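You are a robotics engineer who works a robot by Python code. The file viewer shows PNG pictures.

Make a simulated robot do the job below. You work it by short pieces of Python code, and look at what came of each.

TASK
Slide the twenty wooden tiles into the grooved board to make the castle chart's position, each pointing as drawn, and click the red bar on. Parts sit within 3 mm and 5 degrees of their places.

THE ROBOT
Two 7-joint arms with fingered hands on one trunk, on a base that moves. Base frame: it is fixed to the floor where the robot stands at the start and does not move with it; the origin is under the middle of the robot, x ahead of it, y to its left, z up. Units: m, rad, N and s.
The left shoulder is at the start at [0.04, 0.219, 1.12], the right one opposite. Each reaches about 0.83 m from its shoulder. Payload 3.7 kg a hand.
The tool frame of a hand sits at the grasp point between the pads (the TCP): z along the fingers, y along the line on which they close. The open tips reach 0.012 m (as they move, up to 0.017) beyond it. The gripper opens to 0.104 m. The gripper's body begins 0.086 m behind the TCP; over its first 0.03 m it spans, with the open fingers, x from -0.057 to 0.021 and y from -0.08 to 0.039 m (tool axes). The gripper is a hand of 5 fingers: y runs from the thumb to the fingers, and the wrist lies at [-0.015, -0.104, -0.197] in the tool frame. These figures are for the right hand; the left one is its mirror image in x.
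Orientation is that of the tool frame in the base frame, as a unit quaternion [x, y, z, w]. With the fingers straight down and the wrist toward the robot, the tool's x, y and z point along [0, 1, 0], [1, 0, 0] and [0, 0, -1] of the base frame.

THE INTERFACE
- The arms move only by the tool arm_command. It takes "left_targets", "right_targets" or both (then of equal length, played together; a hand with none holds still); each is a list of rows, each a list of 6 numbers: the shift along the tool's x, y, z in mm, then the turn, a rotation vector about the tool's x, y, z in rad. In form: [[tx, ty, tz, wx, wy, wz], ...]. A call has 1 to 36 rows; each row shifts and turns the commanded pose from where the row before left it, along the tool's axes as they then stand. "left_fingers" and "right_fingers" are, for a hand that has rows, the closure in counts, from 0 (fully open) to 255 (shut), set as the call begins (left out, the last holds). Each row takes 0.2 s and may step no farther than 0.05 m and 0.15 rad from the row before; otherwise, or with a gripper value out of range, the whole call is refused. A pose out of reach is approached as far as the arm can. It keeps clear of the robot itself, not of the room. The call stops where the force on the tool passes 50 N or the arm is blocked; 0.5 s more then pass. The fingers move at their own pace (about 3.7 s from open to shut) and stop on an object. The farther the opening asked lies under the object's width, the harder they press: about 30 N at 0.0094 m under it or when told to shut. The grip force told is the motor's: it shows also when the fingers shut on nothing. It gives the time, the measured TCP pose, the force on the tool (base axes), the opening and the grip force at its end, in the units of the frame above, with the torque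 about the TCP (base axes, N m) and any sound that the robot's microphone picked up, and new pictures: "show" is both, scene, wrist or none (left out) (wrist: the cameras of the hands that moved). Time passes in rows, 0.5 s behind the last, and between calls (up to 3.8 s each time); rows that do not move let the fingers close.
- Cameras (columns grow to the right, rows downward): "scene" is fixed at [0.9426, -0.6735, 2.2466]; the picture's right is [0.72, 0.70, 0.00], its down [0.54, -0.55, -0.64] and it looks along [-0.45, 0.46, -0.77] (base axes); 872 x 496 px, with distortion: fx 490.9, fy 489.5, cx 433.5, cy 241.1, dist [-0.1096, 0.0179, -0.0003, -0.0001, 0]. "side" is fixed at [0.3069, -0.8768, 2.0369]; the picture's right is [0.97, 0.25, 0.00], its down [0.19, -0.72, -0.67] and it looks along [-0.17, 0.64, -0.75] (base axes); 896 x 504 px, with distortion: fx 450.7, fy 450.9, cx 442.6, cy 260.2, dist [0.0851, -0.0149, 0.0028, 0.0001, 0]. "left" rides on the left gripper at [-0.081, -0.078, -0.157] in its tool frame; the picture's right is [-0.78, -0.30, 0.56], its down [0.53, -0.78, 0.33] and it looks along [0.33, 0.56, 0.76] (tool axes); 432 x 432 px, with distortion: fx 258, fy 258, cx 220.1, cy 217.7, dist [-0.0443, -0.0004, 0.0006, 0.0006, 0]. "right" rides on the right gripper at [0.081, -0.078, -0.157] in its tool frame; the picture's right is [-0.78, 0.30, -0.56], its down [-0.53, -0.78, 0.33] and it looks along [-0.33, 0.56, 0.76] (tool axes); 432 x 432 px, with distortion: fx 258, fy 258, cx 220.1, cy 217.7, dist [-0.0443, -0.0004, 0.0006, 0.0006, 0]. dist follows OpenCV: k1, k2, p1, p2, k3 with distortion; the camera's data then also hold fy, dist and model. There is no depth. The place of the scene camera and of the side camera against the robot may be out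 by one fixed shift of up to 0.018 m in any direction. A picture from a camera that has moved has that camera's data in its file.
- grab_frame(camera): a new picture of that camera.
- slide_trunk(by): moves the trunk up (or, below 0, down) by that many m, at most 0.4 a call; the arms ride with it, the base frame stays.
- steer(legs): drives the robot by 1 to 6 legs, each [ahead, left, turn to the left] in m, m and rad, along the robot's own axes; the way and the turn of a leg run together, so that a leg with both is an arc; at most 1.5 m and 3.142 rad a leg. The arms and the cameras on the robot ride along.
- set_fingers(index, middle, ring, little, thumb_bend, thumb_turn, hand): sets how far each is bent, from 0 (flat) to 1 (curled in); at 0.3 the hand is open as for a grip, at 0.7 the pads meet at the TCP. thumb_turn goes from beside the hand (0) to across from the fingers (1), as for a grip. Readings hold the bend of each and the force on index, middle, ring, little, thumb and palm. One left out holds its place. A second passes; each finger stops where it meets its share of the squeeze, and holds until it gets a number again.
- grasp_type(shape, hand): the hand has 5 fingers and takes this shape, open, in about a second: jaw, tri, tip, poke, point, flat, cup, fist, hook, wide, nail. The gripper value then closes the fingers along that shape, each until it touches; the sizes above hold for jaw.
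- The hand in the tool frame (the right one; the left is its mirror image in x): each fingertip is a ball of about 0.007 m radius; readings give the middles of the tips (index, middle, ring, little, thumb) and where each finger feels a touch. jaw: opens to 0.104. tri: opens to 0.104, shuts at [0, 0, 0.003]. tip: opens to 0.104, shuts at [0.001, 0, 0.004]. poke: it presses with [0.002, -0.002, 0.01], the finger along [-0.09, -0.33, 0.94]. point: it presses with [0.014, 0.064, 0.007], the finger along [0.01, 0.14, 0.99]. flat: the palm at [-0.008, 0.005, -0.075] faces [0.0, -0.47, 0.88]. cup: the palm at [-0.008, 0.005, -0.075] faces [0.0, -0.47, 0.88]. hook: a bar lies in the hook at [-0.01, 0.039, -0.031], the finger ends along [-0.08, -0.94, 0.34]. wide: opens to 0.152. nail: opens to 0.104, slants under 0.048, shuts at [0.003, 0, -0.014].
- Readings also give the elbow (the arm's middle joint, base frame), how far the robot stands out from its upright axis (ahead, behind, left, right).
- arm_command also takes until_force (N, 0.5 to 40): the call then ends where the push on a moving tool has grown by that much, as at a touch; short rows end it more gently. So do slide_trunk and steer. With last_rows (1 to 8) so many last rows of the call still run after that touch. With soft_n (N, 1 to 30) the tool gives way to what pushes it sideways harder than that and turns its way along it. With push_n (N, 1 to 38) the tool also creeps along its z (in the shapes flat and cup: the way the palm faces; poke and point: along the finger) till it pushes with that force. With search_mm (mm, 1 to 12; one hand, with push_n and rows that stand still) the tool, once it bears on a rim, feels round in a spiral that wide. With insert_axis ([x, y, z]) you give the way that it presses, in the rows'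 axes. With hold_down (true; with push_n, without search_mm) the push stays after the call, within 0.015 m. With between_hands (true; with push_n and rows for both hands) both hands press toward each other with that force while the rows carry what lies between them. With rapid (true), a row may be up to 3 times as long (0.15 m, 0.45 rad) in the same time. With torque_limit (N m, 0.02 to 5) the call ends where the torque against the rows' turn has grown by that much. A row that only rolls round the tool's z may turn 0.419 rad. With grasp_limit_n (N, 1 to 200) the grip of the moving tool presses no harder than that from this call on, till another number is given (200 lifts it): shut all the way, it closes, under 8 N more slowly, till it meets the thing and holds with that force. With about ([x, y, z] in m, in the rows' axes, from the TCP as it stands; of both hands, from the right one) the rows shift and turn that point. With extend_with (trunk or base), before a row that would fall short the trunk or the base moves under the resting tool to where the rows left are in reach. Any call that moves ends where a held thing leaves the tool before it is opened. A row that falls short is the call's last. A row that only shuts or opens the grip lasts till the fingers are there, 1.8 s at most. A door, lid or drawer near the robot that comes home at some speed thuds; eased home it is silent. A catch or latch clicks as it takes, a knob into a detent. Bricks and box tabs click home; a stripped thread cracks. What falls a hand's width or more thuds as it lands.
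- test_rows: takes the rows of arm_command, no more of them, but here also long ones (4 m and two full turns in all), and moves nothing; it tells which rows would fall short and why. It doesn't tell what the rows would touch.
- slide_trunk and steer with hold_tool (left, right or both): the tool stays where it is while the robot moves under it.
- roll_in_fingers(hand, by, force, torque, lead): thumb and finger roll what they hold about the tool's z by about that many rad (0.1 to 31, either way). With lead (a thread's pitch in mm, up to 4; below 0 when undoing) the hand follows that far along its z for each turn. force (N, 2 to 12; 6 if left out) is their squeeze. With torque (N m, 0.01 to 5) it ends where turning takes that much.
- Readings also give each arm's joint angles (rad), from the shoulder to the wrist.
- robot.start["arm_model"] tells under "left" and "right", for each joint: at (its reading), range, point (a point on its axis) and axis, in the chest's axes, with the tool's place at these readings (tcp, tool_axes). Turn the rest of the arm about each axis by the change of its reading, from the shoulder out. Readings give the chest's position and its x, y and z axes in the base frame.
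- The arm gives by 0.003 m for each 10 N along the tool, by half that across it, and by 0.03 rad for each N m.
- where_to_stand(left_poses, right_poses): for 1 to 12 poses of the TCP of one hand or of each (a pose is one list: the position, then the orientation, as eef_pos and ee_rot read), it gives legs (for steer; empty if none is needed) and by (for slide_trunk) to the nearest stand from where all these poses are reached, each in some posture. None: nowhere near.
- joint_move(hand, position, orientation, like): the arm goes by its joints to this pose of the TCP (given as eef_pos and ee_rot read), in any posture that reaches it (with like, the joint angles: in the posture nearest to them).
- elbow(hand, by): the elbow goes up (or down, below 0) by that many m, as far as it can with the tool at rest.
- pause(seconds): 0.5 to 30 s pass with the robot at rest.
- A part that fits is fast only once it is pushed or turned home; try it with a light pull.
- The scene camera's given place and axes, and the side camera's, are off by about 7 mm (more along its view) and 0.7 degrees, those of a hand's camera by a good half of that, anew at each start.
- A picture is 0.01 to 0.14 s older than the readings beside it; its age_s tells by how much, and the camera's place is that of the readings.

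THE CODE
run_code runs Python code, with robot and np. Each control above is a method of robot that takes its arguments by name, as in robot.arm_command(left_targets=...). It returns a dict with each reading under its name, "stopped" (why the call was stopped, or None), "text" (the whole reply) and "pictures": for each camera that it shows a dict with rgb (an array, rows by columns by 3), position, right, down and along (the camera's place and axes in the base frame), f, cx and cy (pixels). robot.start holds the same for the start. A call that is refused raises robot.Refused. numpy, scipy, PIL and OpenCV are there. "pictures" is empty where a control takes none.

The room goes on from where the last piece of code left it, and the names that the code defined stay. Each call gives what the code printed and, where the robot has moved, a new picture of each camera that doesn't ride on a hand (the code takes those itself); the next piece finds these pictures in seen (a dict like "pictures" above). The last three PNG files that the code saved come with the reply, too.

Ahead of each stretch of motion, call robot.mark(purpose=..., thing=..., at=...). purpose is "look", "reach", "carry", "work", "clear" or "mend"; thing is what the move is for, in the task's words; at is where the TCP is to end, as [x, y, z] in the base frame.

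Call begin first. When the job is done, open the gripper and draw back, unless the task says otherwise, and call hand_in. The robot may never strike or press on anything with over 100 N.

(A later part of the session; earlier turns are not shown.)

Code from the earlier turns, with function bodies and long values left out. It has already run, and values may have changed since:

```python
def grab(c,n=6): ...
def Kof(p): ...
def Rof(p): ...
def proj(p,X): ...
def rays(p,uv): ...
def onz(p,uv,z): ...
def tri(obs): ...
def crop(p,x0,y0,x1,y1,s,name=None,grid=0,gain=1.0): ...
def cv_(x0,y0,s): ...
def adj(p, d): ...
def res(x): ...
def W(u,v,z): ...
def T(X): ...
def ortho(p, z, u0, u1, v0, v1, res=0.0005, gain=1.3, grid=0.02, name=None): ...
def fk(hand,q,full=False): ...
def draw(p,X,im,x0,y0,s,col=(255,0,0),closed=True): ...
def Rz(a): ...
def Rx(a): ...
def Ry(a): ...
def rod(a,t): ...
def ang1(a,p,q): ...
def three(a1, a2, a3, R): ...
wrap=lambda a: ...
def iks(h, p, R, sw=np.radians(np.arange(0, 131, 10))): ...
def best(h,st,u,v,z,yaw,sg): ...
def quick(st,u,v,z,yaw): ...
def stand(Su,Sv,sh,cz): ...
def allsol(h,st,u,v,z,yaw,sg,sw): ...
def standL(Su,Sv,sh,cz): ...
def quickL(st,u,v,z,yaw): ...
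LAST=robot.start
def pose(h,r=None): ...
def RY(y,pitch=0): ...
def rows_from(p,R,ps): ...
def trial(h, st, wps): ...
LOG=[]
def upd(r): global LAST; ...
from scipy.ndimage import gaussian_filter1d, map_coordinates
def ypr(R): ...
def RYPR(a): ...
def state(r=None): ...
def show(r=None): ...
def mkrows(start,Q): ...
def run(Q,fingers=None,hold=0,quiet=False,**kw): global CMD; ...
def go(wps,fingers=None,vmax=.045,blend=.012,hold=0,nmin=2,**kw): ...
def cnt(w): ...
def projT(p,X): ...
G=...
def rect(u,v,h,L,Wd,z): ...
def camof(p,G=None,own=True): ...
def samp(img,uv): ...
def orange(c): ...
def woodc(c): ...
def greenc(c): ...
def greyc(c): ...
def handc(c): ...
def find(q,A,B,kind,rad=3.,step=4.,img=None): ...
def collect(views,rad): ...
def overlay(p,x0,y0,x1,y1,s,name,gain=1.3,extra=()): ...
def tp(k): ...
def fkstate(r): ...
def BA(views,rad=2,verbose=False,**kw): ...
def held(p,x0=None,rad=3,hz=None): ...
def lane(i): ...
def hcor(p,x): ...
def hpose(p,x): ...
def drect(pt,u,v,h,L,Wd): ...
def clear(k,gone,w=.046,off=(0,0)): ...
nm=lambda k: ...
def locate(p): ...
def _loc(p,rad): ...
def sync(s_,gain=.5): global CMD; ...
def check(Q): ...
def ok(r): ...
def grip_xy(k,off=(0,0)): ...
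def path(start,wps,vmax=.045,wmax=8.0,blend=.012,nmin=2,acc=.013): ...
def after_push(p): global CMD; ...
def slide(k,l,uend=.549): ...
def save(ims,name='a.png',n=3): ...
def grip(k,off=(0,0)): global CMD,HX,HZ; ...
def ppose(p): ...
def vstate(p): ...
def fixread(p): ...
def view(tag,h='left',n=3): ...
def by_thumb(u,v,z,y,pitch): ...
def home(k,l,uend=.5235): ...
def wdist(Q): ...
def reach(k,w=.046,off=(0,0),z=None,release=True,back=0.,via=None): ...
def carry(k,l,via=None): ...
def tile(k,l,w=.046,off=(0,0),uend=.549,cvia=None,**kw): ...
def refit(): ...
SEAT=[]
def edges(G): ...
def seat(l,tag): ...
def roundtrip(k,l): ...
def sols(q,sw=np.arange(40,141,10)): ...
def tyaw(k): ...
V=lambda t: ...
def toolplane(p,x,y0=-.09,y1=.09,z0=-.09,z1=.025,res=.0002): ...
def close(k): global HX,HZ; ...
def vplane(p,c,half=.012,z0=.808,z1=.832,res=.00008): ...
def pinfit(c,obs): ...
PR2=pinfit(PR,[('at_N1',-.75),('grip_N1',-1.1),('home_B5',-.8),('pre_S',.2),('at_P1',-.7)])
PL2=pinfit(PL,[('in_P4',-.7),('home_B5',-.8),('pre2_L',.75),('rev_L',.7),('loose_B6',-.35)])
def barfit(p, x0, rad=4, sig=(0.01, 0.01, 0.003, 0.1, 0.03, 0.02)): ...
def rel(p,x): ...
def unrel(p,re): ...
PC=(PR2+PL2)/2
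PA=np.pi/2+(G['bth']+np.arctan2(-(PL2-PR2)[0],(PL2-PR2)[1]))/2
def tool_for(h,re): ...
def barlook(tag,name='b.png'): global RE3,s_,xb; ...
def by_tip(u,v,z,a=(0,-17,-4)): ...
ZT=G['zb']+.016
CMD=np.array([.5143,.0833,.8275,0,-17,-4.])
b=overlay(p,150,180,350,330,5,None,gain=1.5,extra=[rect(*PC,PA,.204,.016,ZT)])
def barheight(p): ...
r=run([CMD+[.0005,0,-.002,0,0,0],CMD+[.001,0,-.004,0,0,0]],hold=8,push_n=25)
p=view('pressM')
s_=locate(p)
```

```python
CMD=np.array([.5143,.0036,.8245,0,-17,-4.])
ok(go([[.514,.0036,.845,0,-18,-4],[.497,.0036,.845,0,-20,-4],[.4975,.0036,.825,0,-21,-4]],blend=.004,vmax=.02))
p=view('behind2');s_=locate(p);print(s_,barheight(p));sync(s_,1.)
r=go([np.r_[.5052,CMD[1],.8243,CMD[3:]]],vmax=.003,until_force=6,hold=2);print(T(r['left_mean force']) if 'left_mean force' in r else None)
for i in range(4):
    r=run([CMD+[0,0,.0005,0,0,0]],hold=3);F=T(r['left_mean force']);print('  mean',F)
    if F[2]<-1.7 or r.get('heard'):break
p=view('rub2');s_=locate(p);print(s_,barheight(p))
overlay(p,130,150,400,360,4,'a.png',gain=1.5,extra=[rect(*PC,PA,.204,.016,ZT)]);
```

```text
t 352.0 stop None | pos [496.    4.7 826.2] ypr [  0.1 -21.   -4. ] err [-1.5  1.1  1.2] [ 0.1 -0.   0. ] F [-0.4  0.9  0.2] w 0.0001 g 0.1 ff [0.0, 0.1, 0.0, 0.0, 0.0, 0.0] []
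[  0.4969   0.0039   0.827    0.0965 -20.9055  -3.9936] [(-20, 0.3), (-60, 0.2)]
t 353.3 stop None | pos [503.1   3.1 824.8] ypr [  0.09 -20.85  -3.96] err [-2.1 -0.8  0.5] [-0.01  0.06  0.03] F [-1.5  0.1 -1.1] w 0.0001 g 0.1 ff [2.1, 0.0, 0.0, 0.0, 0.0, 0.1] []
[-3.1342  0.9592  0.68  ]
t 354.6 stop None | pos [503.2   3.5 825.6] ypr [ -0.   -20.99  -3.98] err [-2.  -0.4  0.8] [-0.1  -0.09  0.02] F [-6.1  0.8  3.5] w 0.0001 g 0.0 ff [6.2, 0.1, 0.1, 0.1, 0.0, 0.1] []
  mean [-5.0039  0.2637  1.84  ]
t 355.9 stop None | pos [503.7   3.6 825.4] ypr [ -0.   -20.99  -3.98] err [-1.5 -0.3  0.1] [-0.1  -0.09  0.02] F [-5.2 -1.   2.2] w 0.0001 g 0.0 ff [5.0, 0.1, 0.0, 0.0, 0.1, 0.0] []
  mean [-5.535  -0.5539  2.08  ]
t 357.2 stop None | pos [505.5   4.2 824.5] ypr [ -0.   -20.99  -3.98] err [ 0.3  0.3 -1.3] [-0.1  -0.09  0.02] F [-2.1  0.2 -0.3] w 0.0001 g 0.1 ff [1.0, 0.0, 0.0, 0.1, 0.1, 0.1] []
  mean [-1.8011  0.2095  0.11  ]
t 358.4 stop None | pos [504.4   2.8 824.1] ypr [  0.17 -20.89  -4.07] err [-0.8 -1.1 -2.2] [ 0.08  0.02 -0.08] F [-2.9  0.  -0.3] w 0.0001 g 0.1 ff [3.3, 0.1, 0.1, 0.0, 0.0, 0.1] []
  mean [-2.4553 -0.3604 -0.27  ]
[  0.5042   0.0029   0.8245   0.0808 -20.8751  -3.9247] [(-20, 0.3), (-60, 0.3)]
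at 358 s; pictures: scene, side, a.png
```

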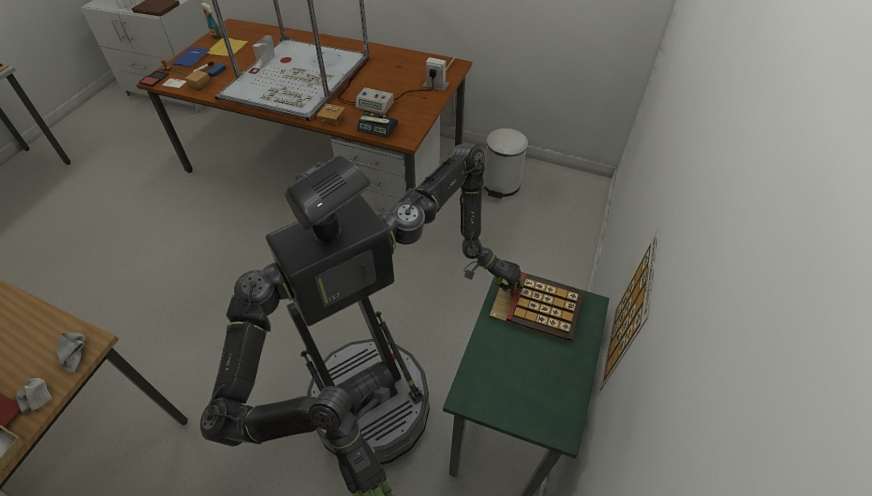

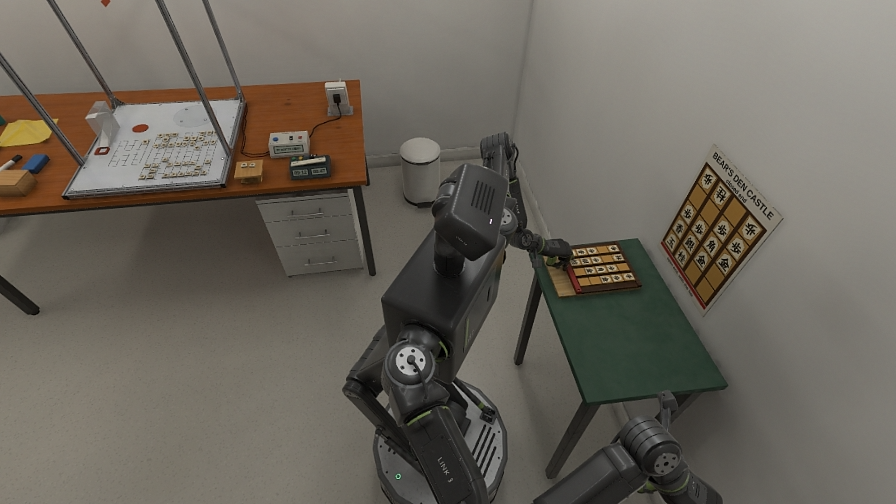

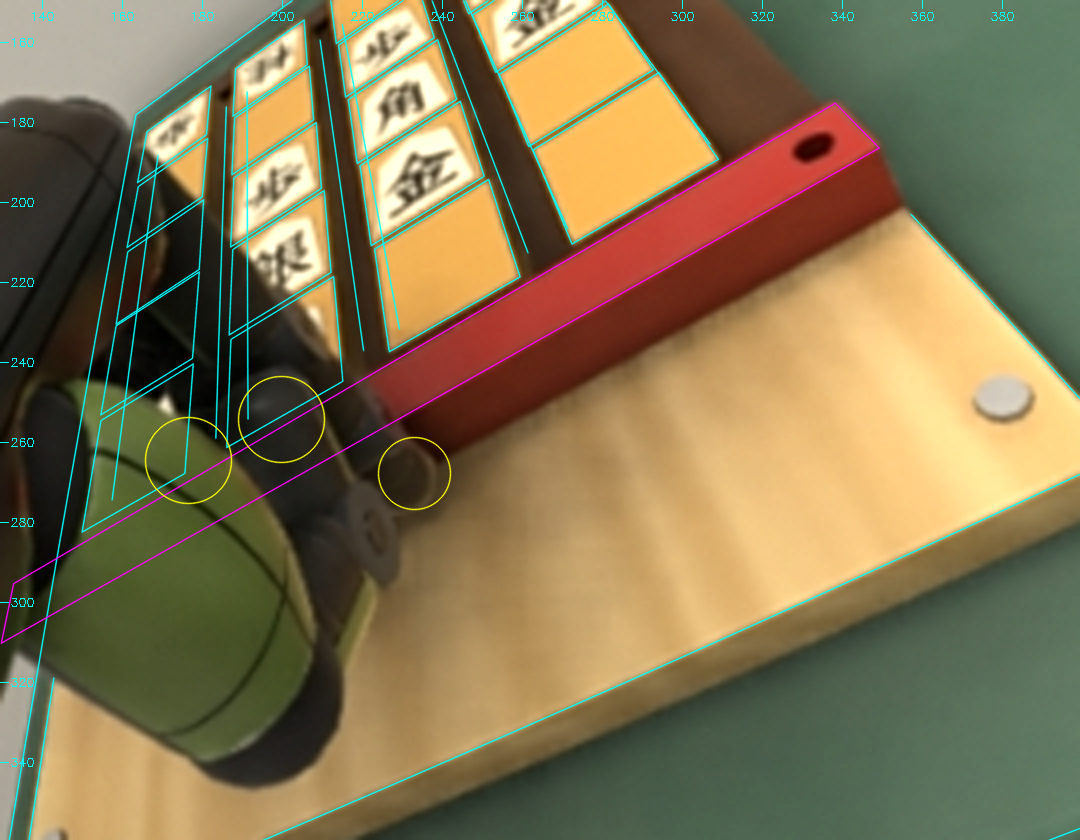

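```python
r=run([CMD+[0,0,.0007,0,0,0],CMD+[0,0,.0015,0,0,0]],hold=3);print('mean',T(r['left_mean force']),r.get('heard'),r.get('left_touch'))
p=view('rub3');s_=locate(p);print(s_,barheight(p))
overlay(p,130,150,400,360,4,'a.png',gain=1.5,extra=[rect(*PC,PA,.204,.016,ZT)]);
```

```text
t 359.5 stop None | pos [502.8   3.4 825.6] ypr [ -0.01 -20.84  -3.94] err [-2.4 -0.6 -2.2] [-0.11  0.07  0.05] F [-4.8 -1.4  0.4] w 0.0001 g 0.1 ff [4.9, 0.0, 0.1, 0.1, 0.1, 0.0] []
mean [-3.8557 -0.538  -1.3   ] None [[-0.0061, 0.0052, 0.0029], None, None, None, None]
[  0.5039   0.0036   0.826    0.0178 -20.7718  -3.9139] [(-20, 0.3), (-60, 0.3)]
at 360 s; pictures: scene, side, a.png
```

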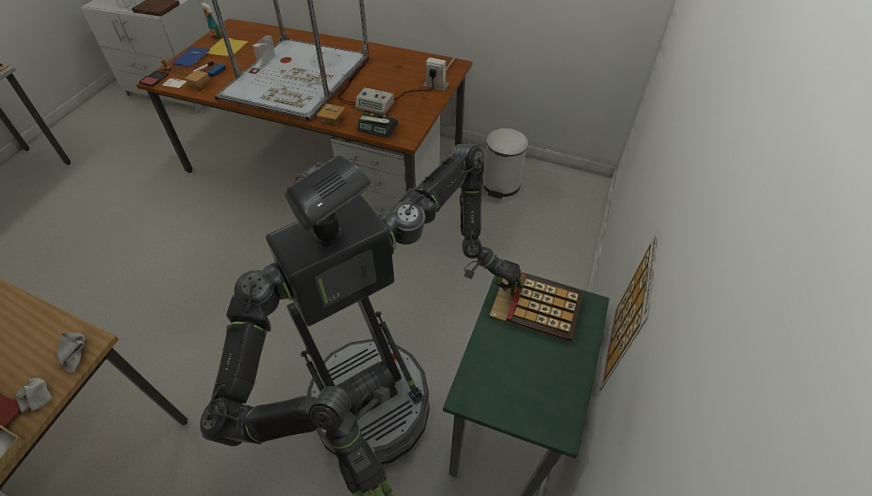

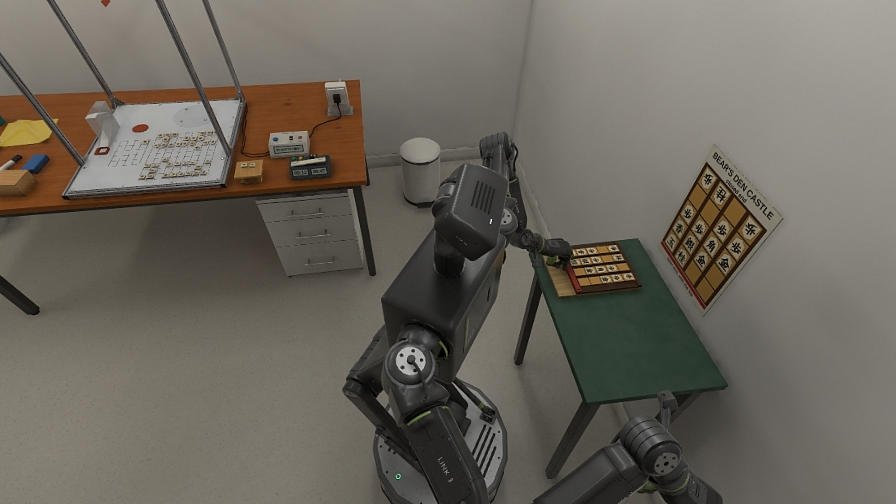

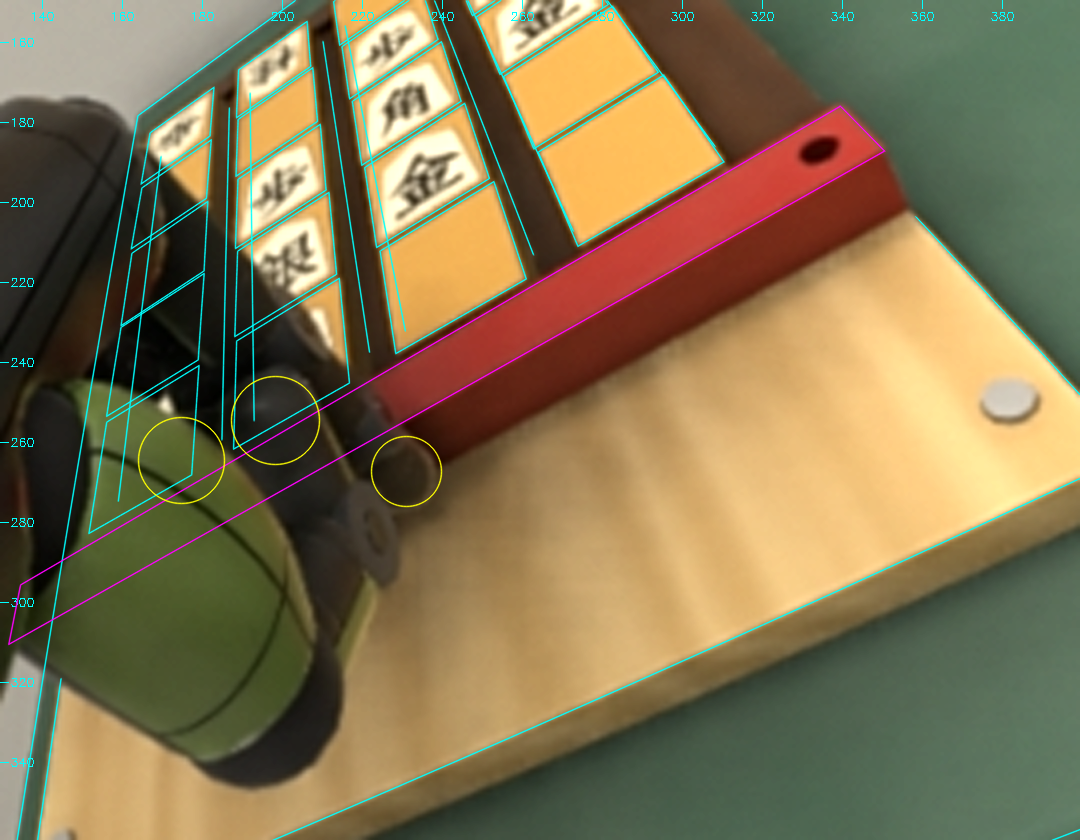

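```python
end=[.50,.11,1.0,-12,0,0]
Q=path(CMD,[CMD+[-.022,0,-.0015,0,0,0],[.482,.02,.87,0,-15,-3],end],blend=.005);print(np.round(Q[:4],4),wdist(Q).min());check(Q)
robot.mark(purpose='clear',thing='red bar',at=W(*end[:3]).tolist())
ok(run(Q))
r=upd(robot.grasp_type(shape='jaw',hand='left'));show()
p=view('final',n=8);print(locate(p),p['n'],p['mad'],barheight(p))
ortho(camof(p),G['zs'],.44,.76,-.13,.13,res=.0003,grid=.02,name='a.png')
overlay(p,170,110,432,400,4,'b.png',gain=1.2,extra=[rect(*PC,PA,.204,.016,ZT)])
refit();print([(k,round((G[k+'u']-G['Z24u'])*1000-38*(4-int(k[2])),1),round((G[k+'v']-lane(int(k[1])))*1000,1),round(np.degrees(G[k+'h']-G['bth']),1)) for k in SEAT])
print([(l['time_s'],l['heard']) for l in LOG if l.get('heard')],[l['stopped'] for l in LOG if l['stopped']])
```

```text
[[  0.4996   0.0039   0.8274   0.0965 -20.9054  -3.9936]
 [  0.4869   0.0042   0.8274   0.0946 -20.7907  -3.9743]
 [  0.4829   0.0077   0.8366   0.0737 -19.5114  -3.7591]
 [  0.4824   0.0153   0.8573   0.0278 -16.7229  -3.2899]] 0.30128792890507167
t 362.2 stop None | pos [497.9 109.9 999.5] ypr [-11.77  -0.18   0.15] err [-2.1 -0.1 -0.5] [ 0.23 -0.18  0.15] F [-0.3 -0.3  0.4] w 0.0001 g 0.1 ff [0.0, 0.1, 0.0, 0.1, 0.0, 0.0] []
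t 363.1 stop None | pos [498.  109.5 999.1] ypr [-11.77  -0.16  -0.02] err [-2.  -0.5 -0.9] [ 0.23 -0.16 -0.02] F [ 1.7  0.  -0.8] w 0.0947 g 0.0 ff [0.0, 0.0, 0.0, 0.1, 0.0, 0.0] []
[  0.4979   0.109    0.998  -11.8514  -0.2965   0.0549] 402 0.15206012403593253 [(60, 0.6), (20, 0.7), (-20, 1.1), (-60, 1.2)]
{'left3': -1.6, 'left4': -2.4, 'left5': -6.7, 'bv': 0.7, 'zb': 812.8} apron edge 0.4512
[('Z30', 0.7, -0.1, np.float64(-1.0)), ('Z31', 0.0, -0.1, np.float64(-0.9)), ('Z32', -0.0, -0.3, np.float64(-0.9)), ('Z33', 0.1, -0.2, np.float64(-0.9)), ('Z34', -0.0, -0.2, np.float64(-0.9)), ('Z20', 0.8, -0.2, np.float64(-1.1)), ('Z21', 0.5, -0.2, np.float64(-1.1)), ('Z22', -0.1, -0.2, np.float64(-1.0)), ('Z23', 0.0, -0.2, np.float64(-1.1)), ('Z24', 0.0, -0.1, np.float64(-1.1)), ('Z10', 0.9, -0.2, np.float64(-1.3)), ('Z11', 0.8, -0.1, np.float64(-1.0)), ('Z12', -0.2, -0.2, np.float64(-1.1)), ('Z13', 0.0, -0.2, np.float64(-1.1)), ('Z14', 0.0, -0.1, np.float64(-1.0)), ('Z00', 1.8, -0.2, np.float64(-0.6)), ('Z01', -0.0, -0.2, np.float64(-0.3)), ('Z02', -0.3, -0.4, np.float64(-0.3)), ('Z03', 0.2, -0.4, np.float64(-0.3)), ('Z04', 0.2, -0.3, np.float64(-0.3))]
[(335.5, 'snap'), (345.8, 'pop'), (350.3, 'snap')] []
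at 363 s; pictures: scene, side, a.png, b.png
```

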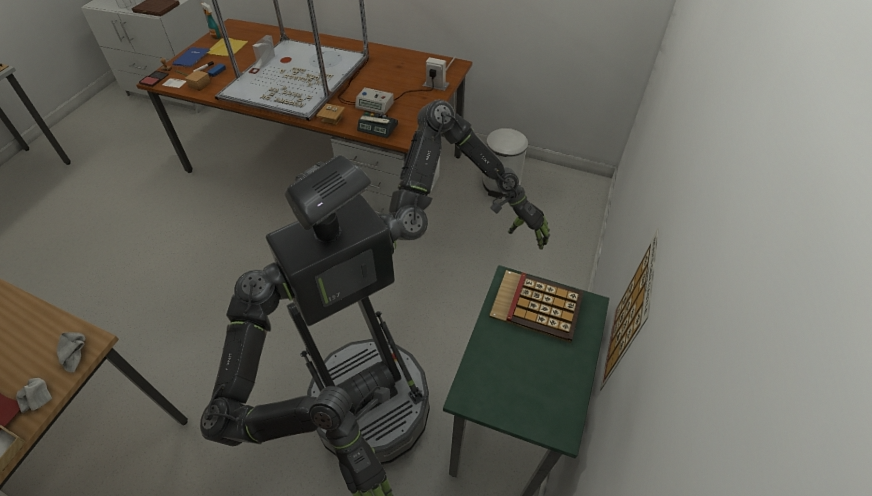

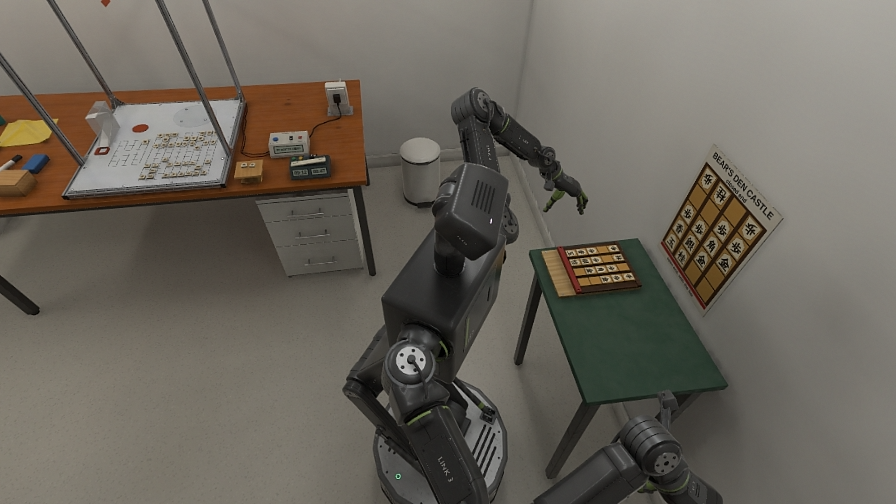

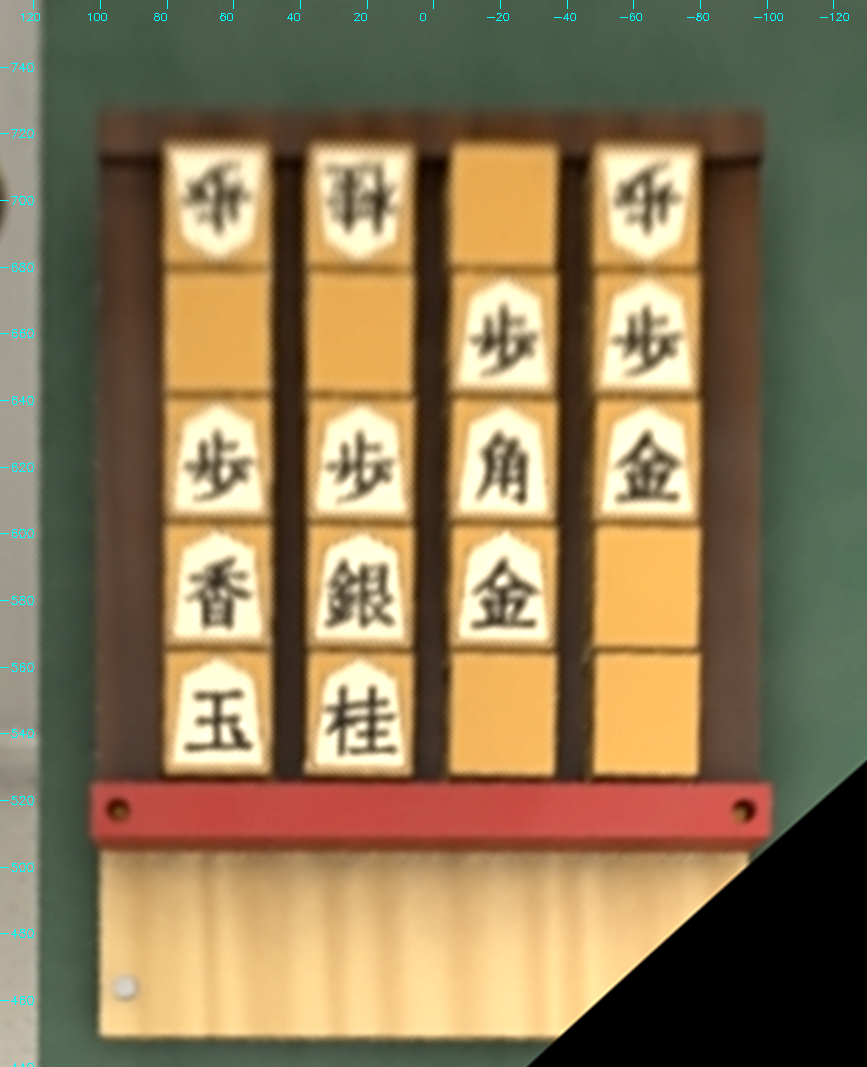

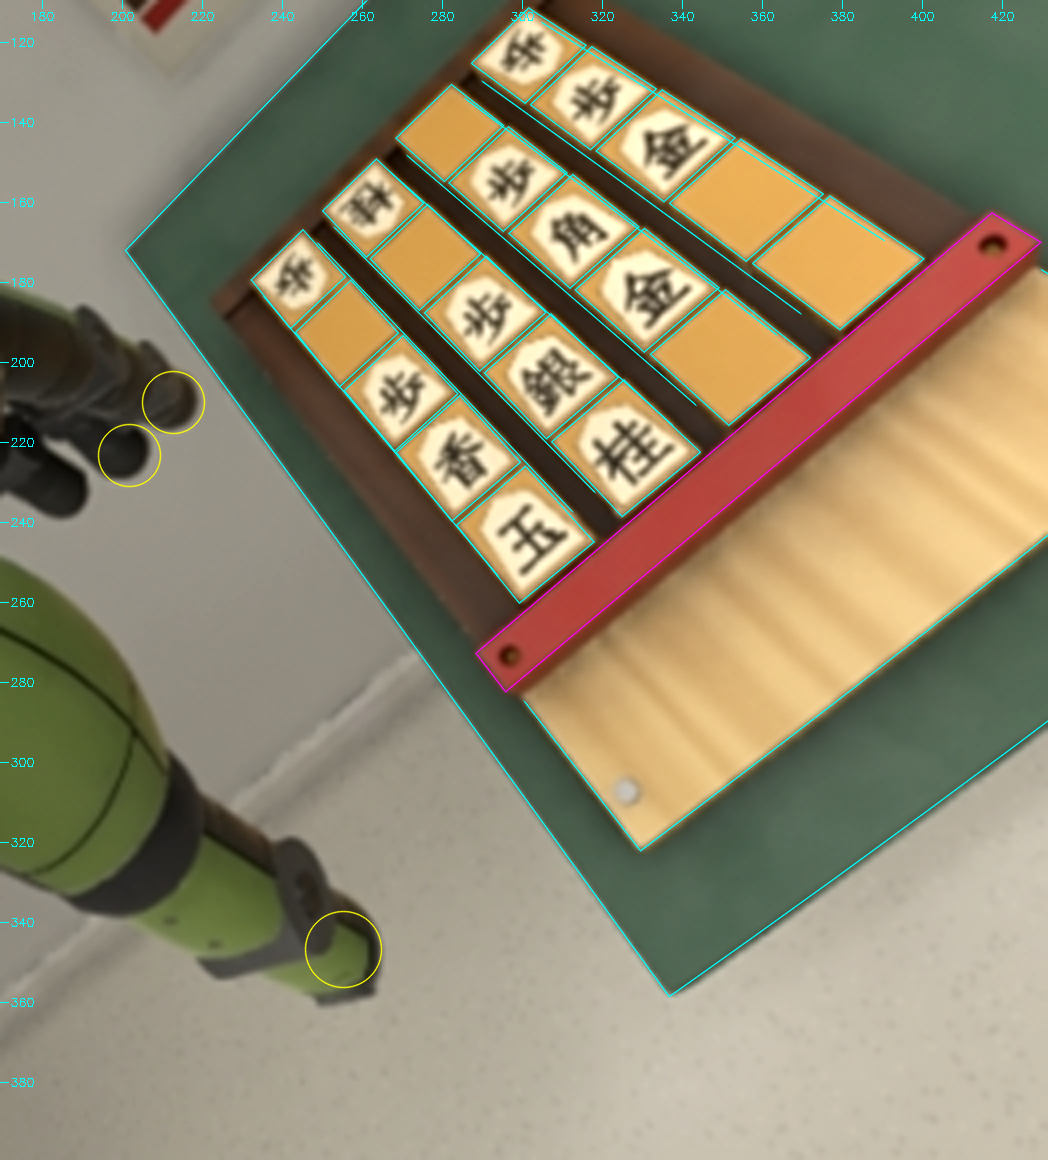

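```python
p=view('final2',n=12);locate(p);q=camof(p);img=p['rgb'].astype(np.float32)
def prof(u,z,vs): return np.mean([samp(img,projT(q,np.c_[np.full(len(vs),u+d),vs,np.full(len(vs),z)])) for d in (-.0008,0,.0008)],0)
for nm_,P_ in (('L',PL2),('R',PR2)):
    vs=np.arange(P_[1]-.0065,P_[1]+.0065,.00005);g=gaussian_filter1d(prof(P_[0],ZT,vs)[:,0]-prof(P_[0],ZT,vs)[:,1]*.5,10,order=1)
    print(nm_,'hole centre - pin (mm)',round(((vs[np.argmin(g[:150])]+vs[110+np.argmax(g[110:])])/2-P_[1])*1000,2),'would be if 1.7 mm high',round((T(onz(q,projT(q,[*P_,ZT+.0017])[0],ZT))[0,1]-P_[1])*1000,2))
print(LAST['text'][-300:])
```

```text
L hole centre - pin (mm) -0.48 would be if 1.7 mm high 0.26
R hole centre - pin (mm) -0.0 would be if 1.7 mm high -0.71
ght_elbow: [0.3442, -0.7245, 1.1752]
trunk travel left (down, up): [-0.452, 0.02]
robot x, y, heading: [0.1454, -0.2705, -0.219]
stands out: [0.634, 0.305, 0.678, 0.479]
chest position: [0.1428, -0.2668, 1.214]
chest axes: [[0.9762, -0.2167, -0.0007], [0.2167, 0.9762, -0.0012], [0.0009, 0.001, 1.0]]
at 363 s; pictures: none, as the robot has not moved
```

Request:
hand_in()

```text
Handed in.
```

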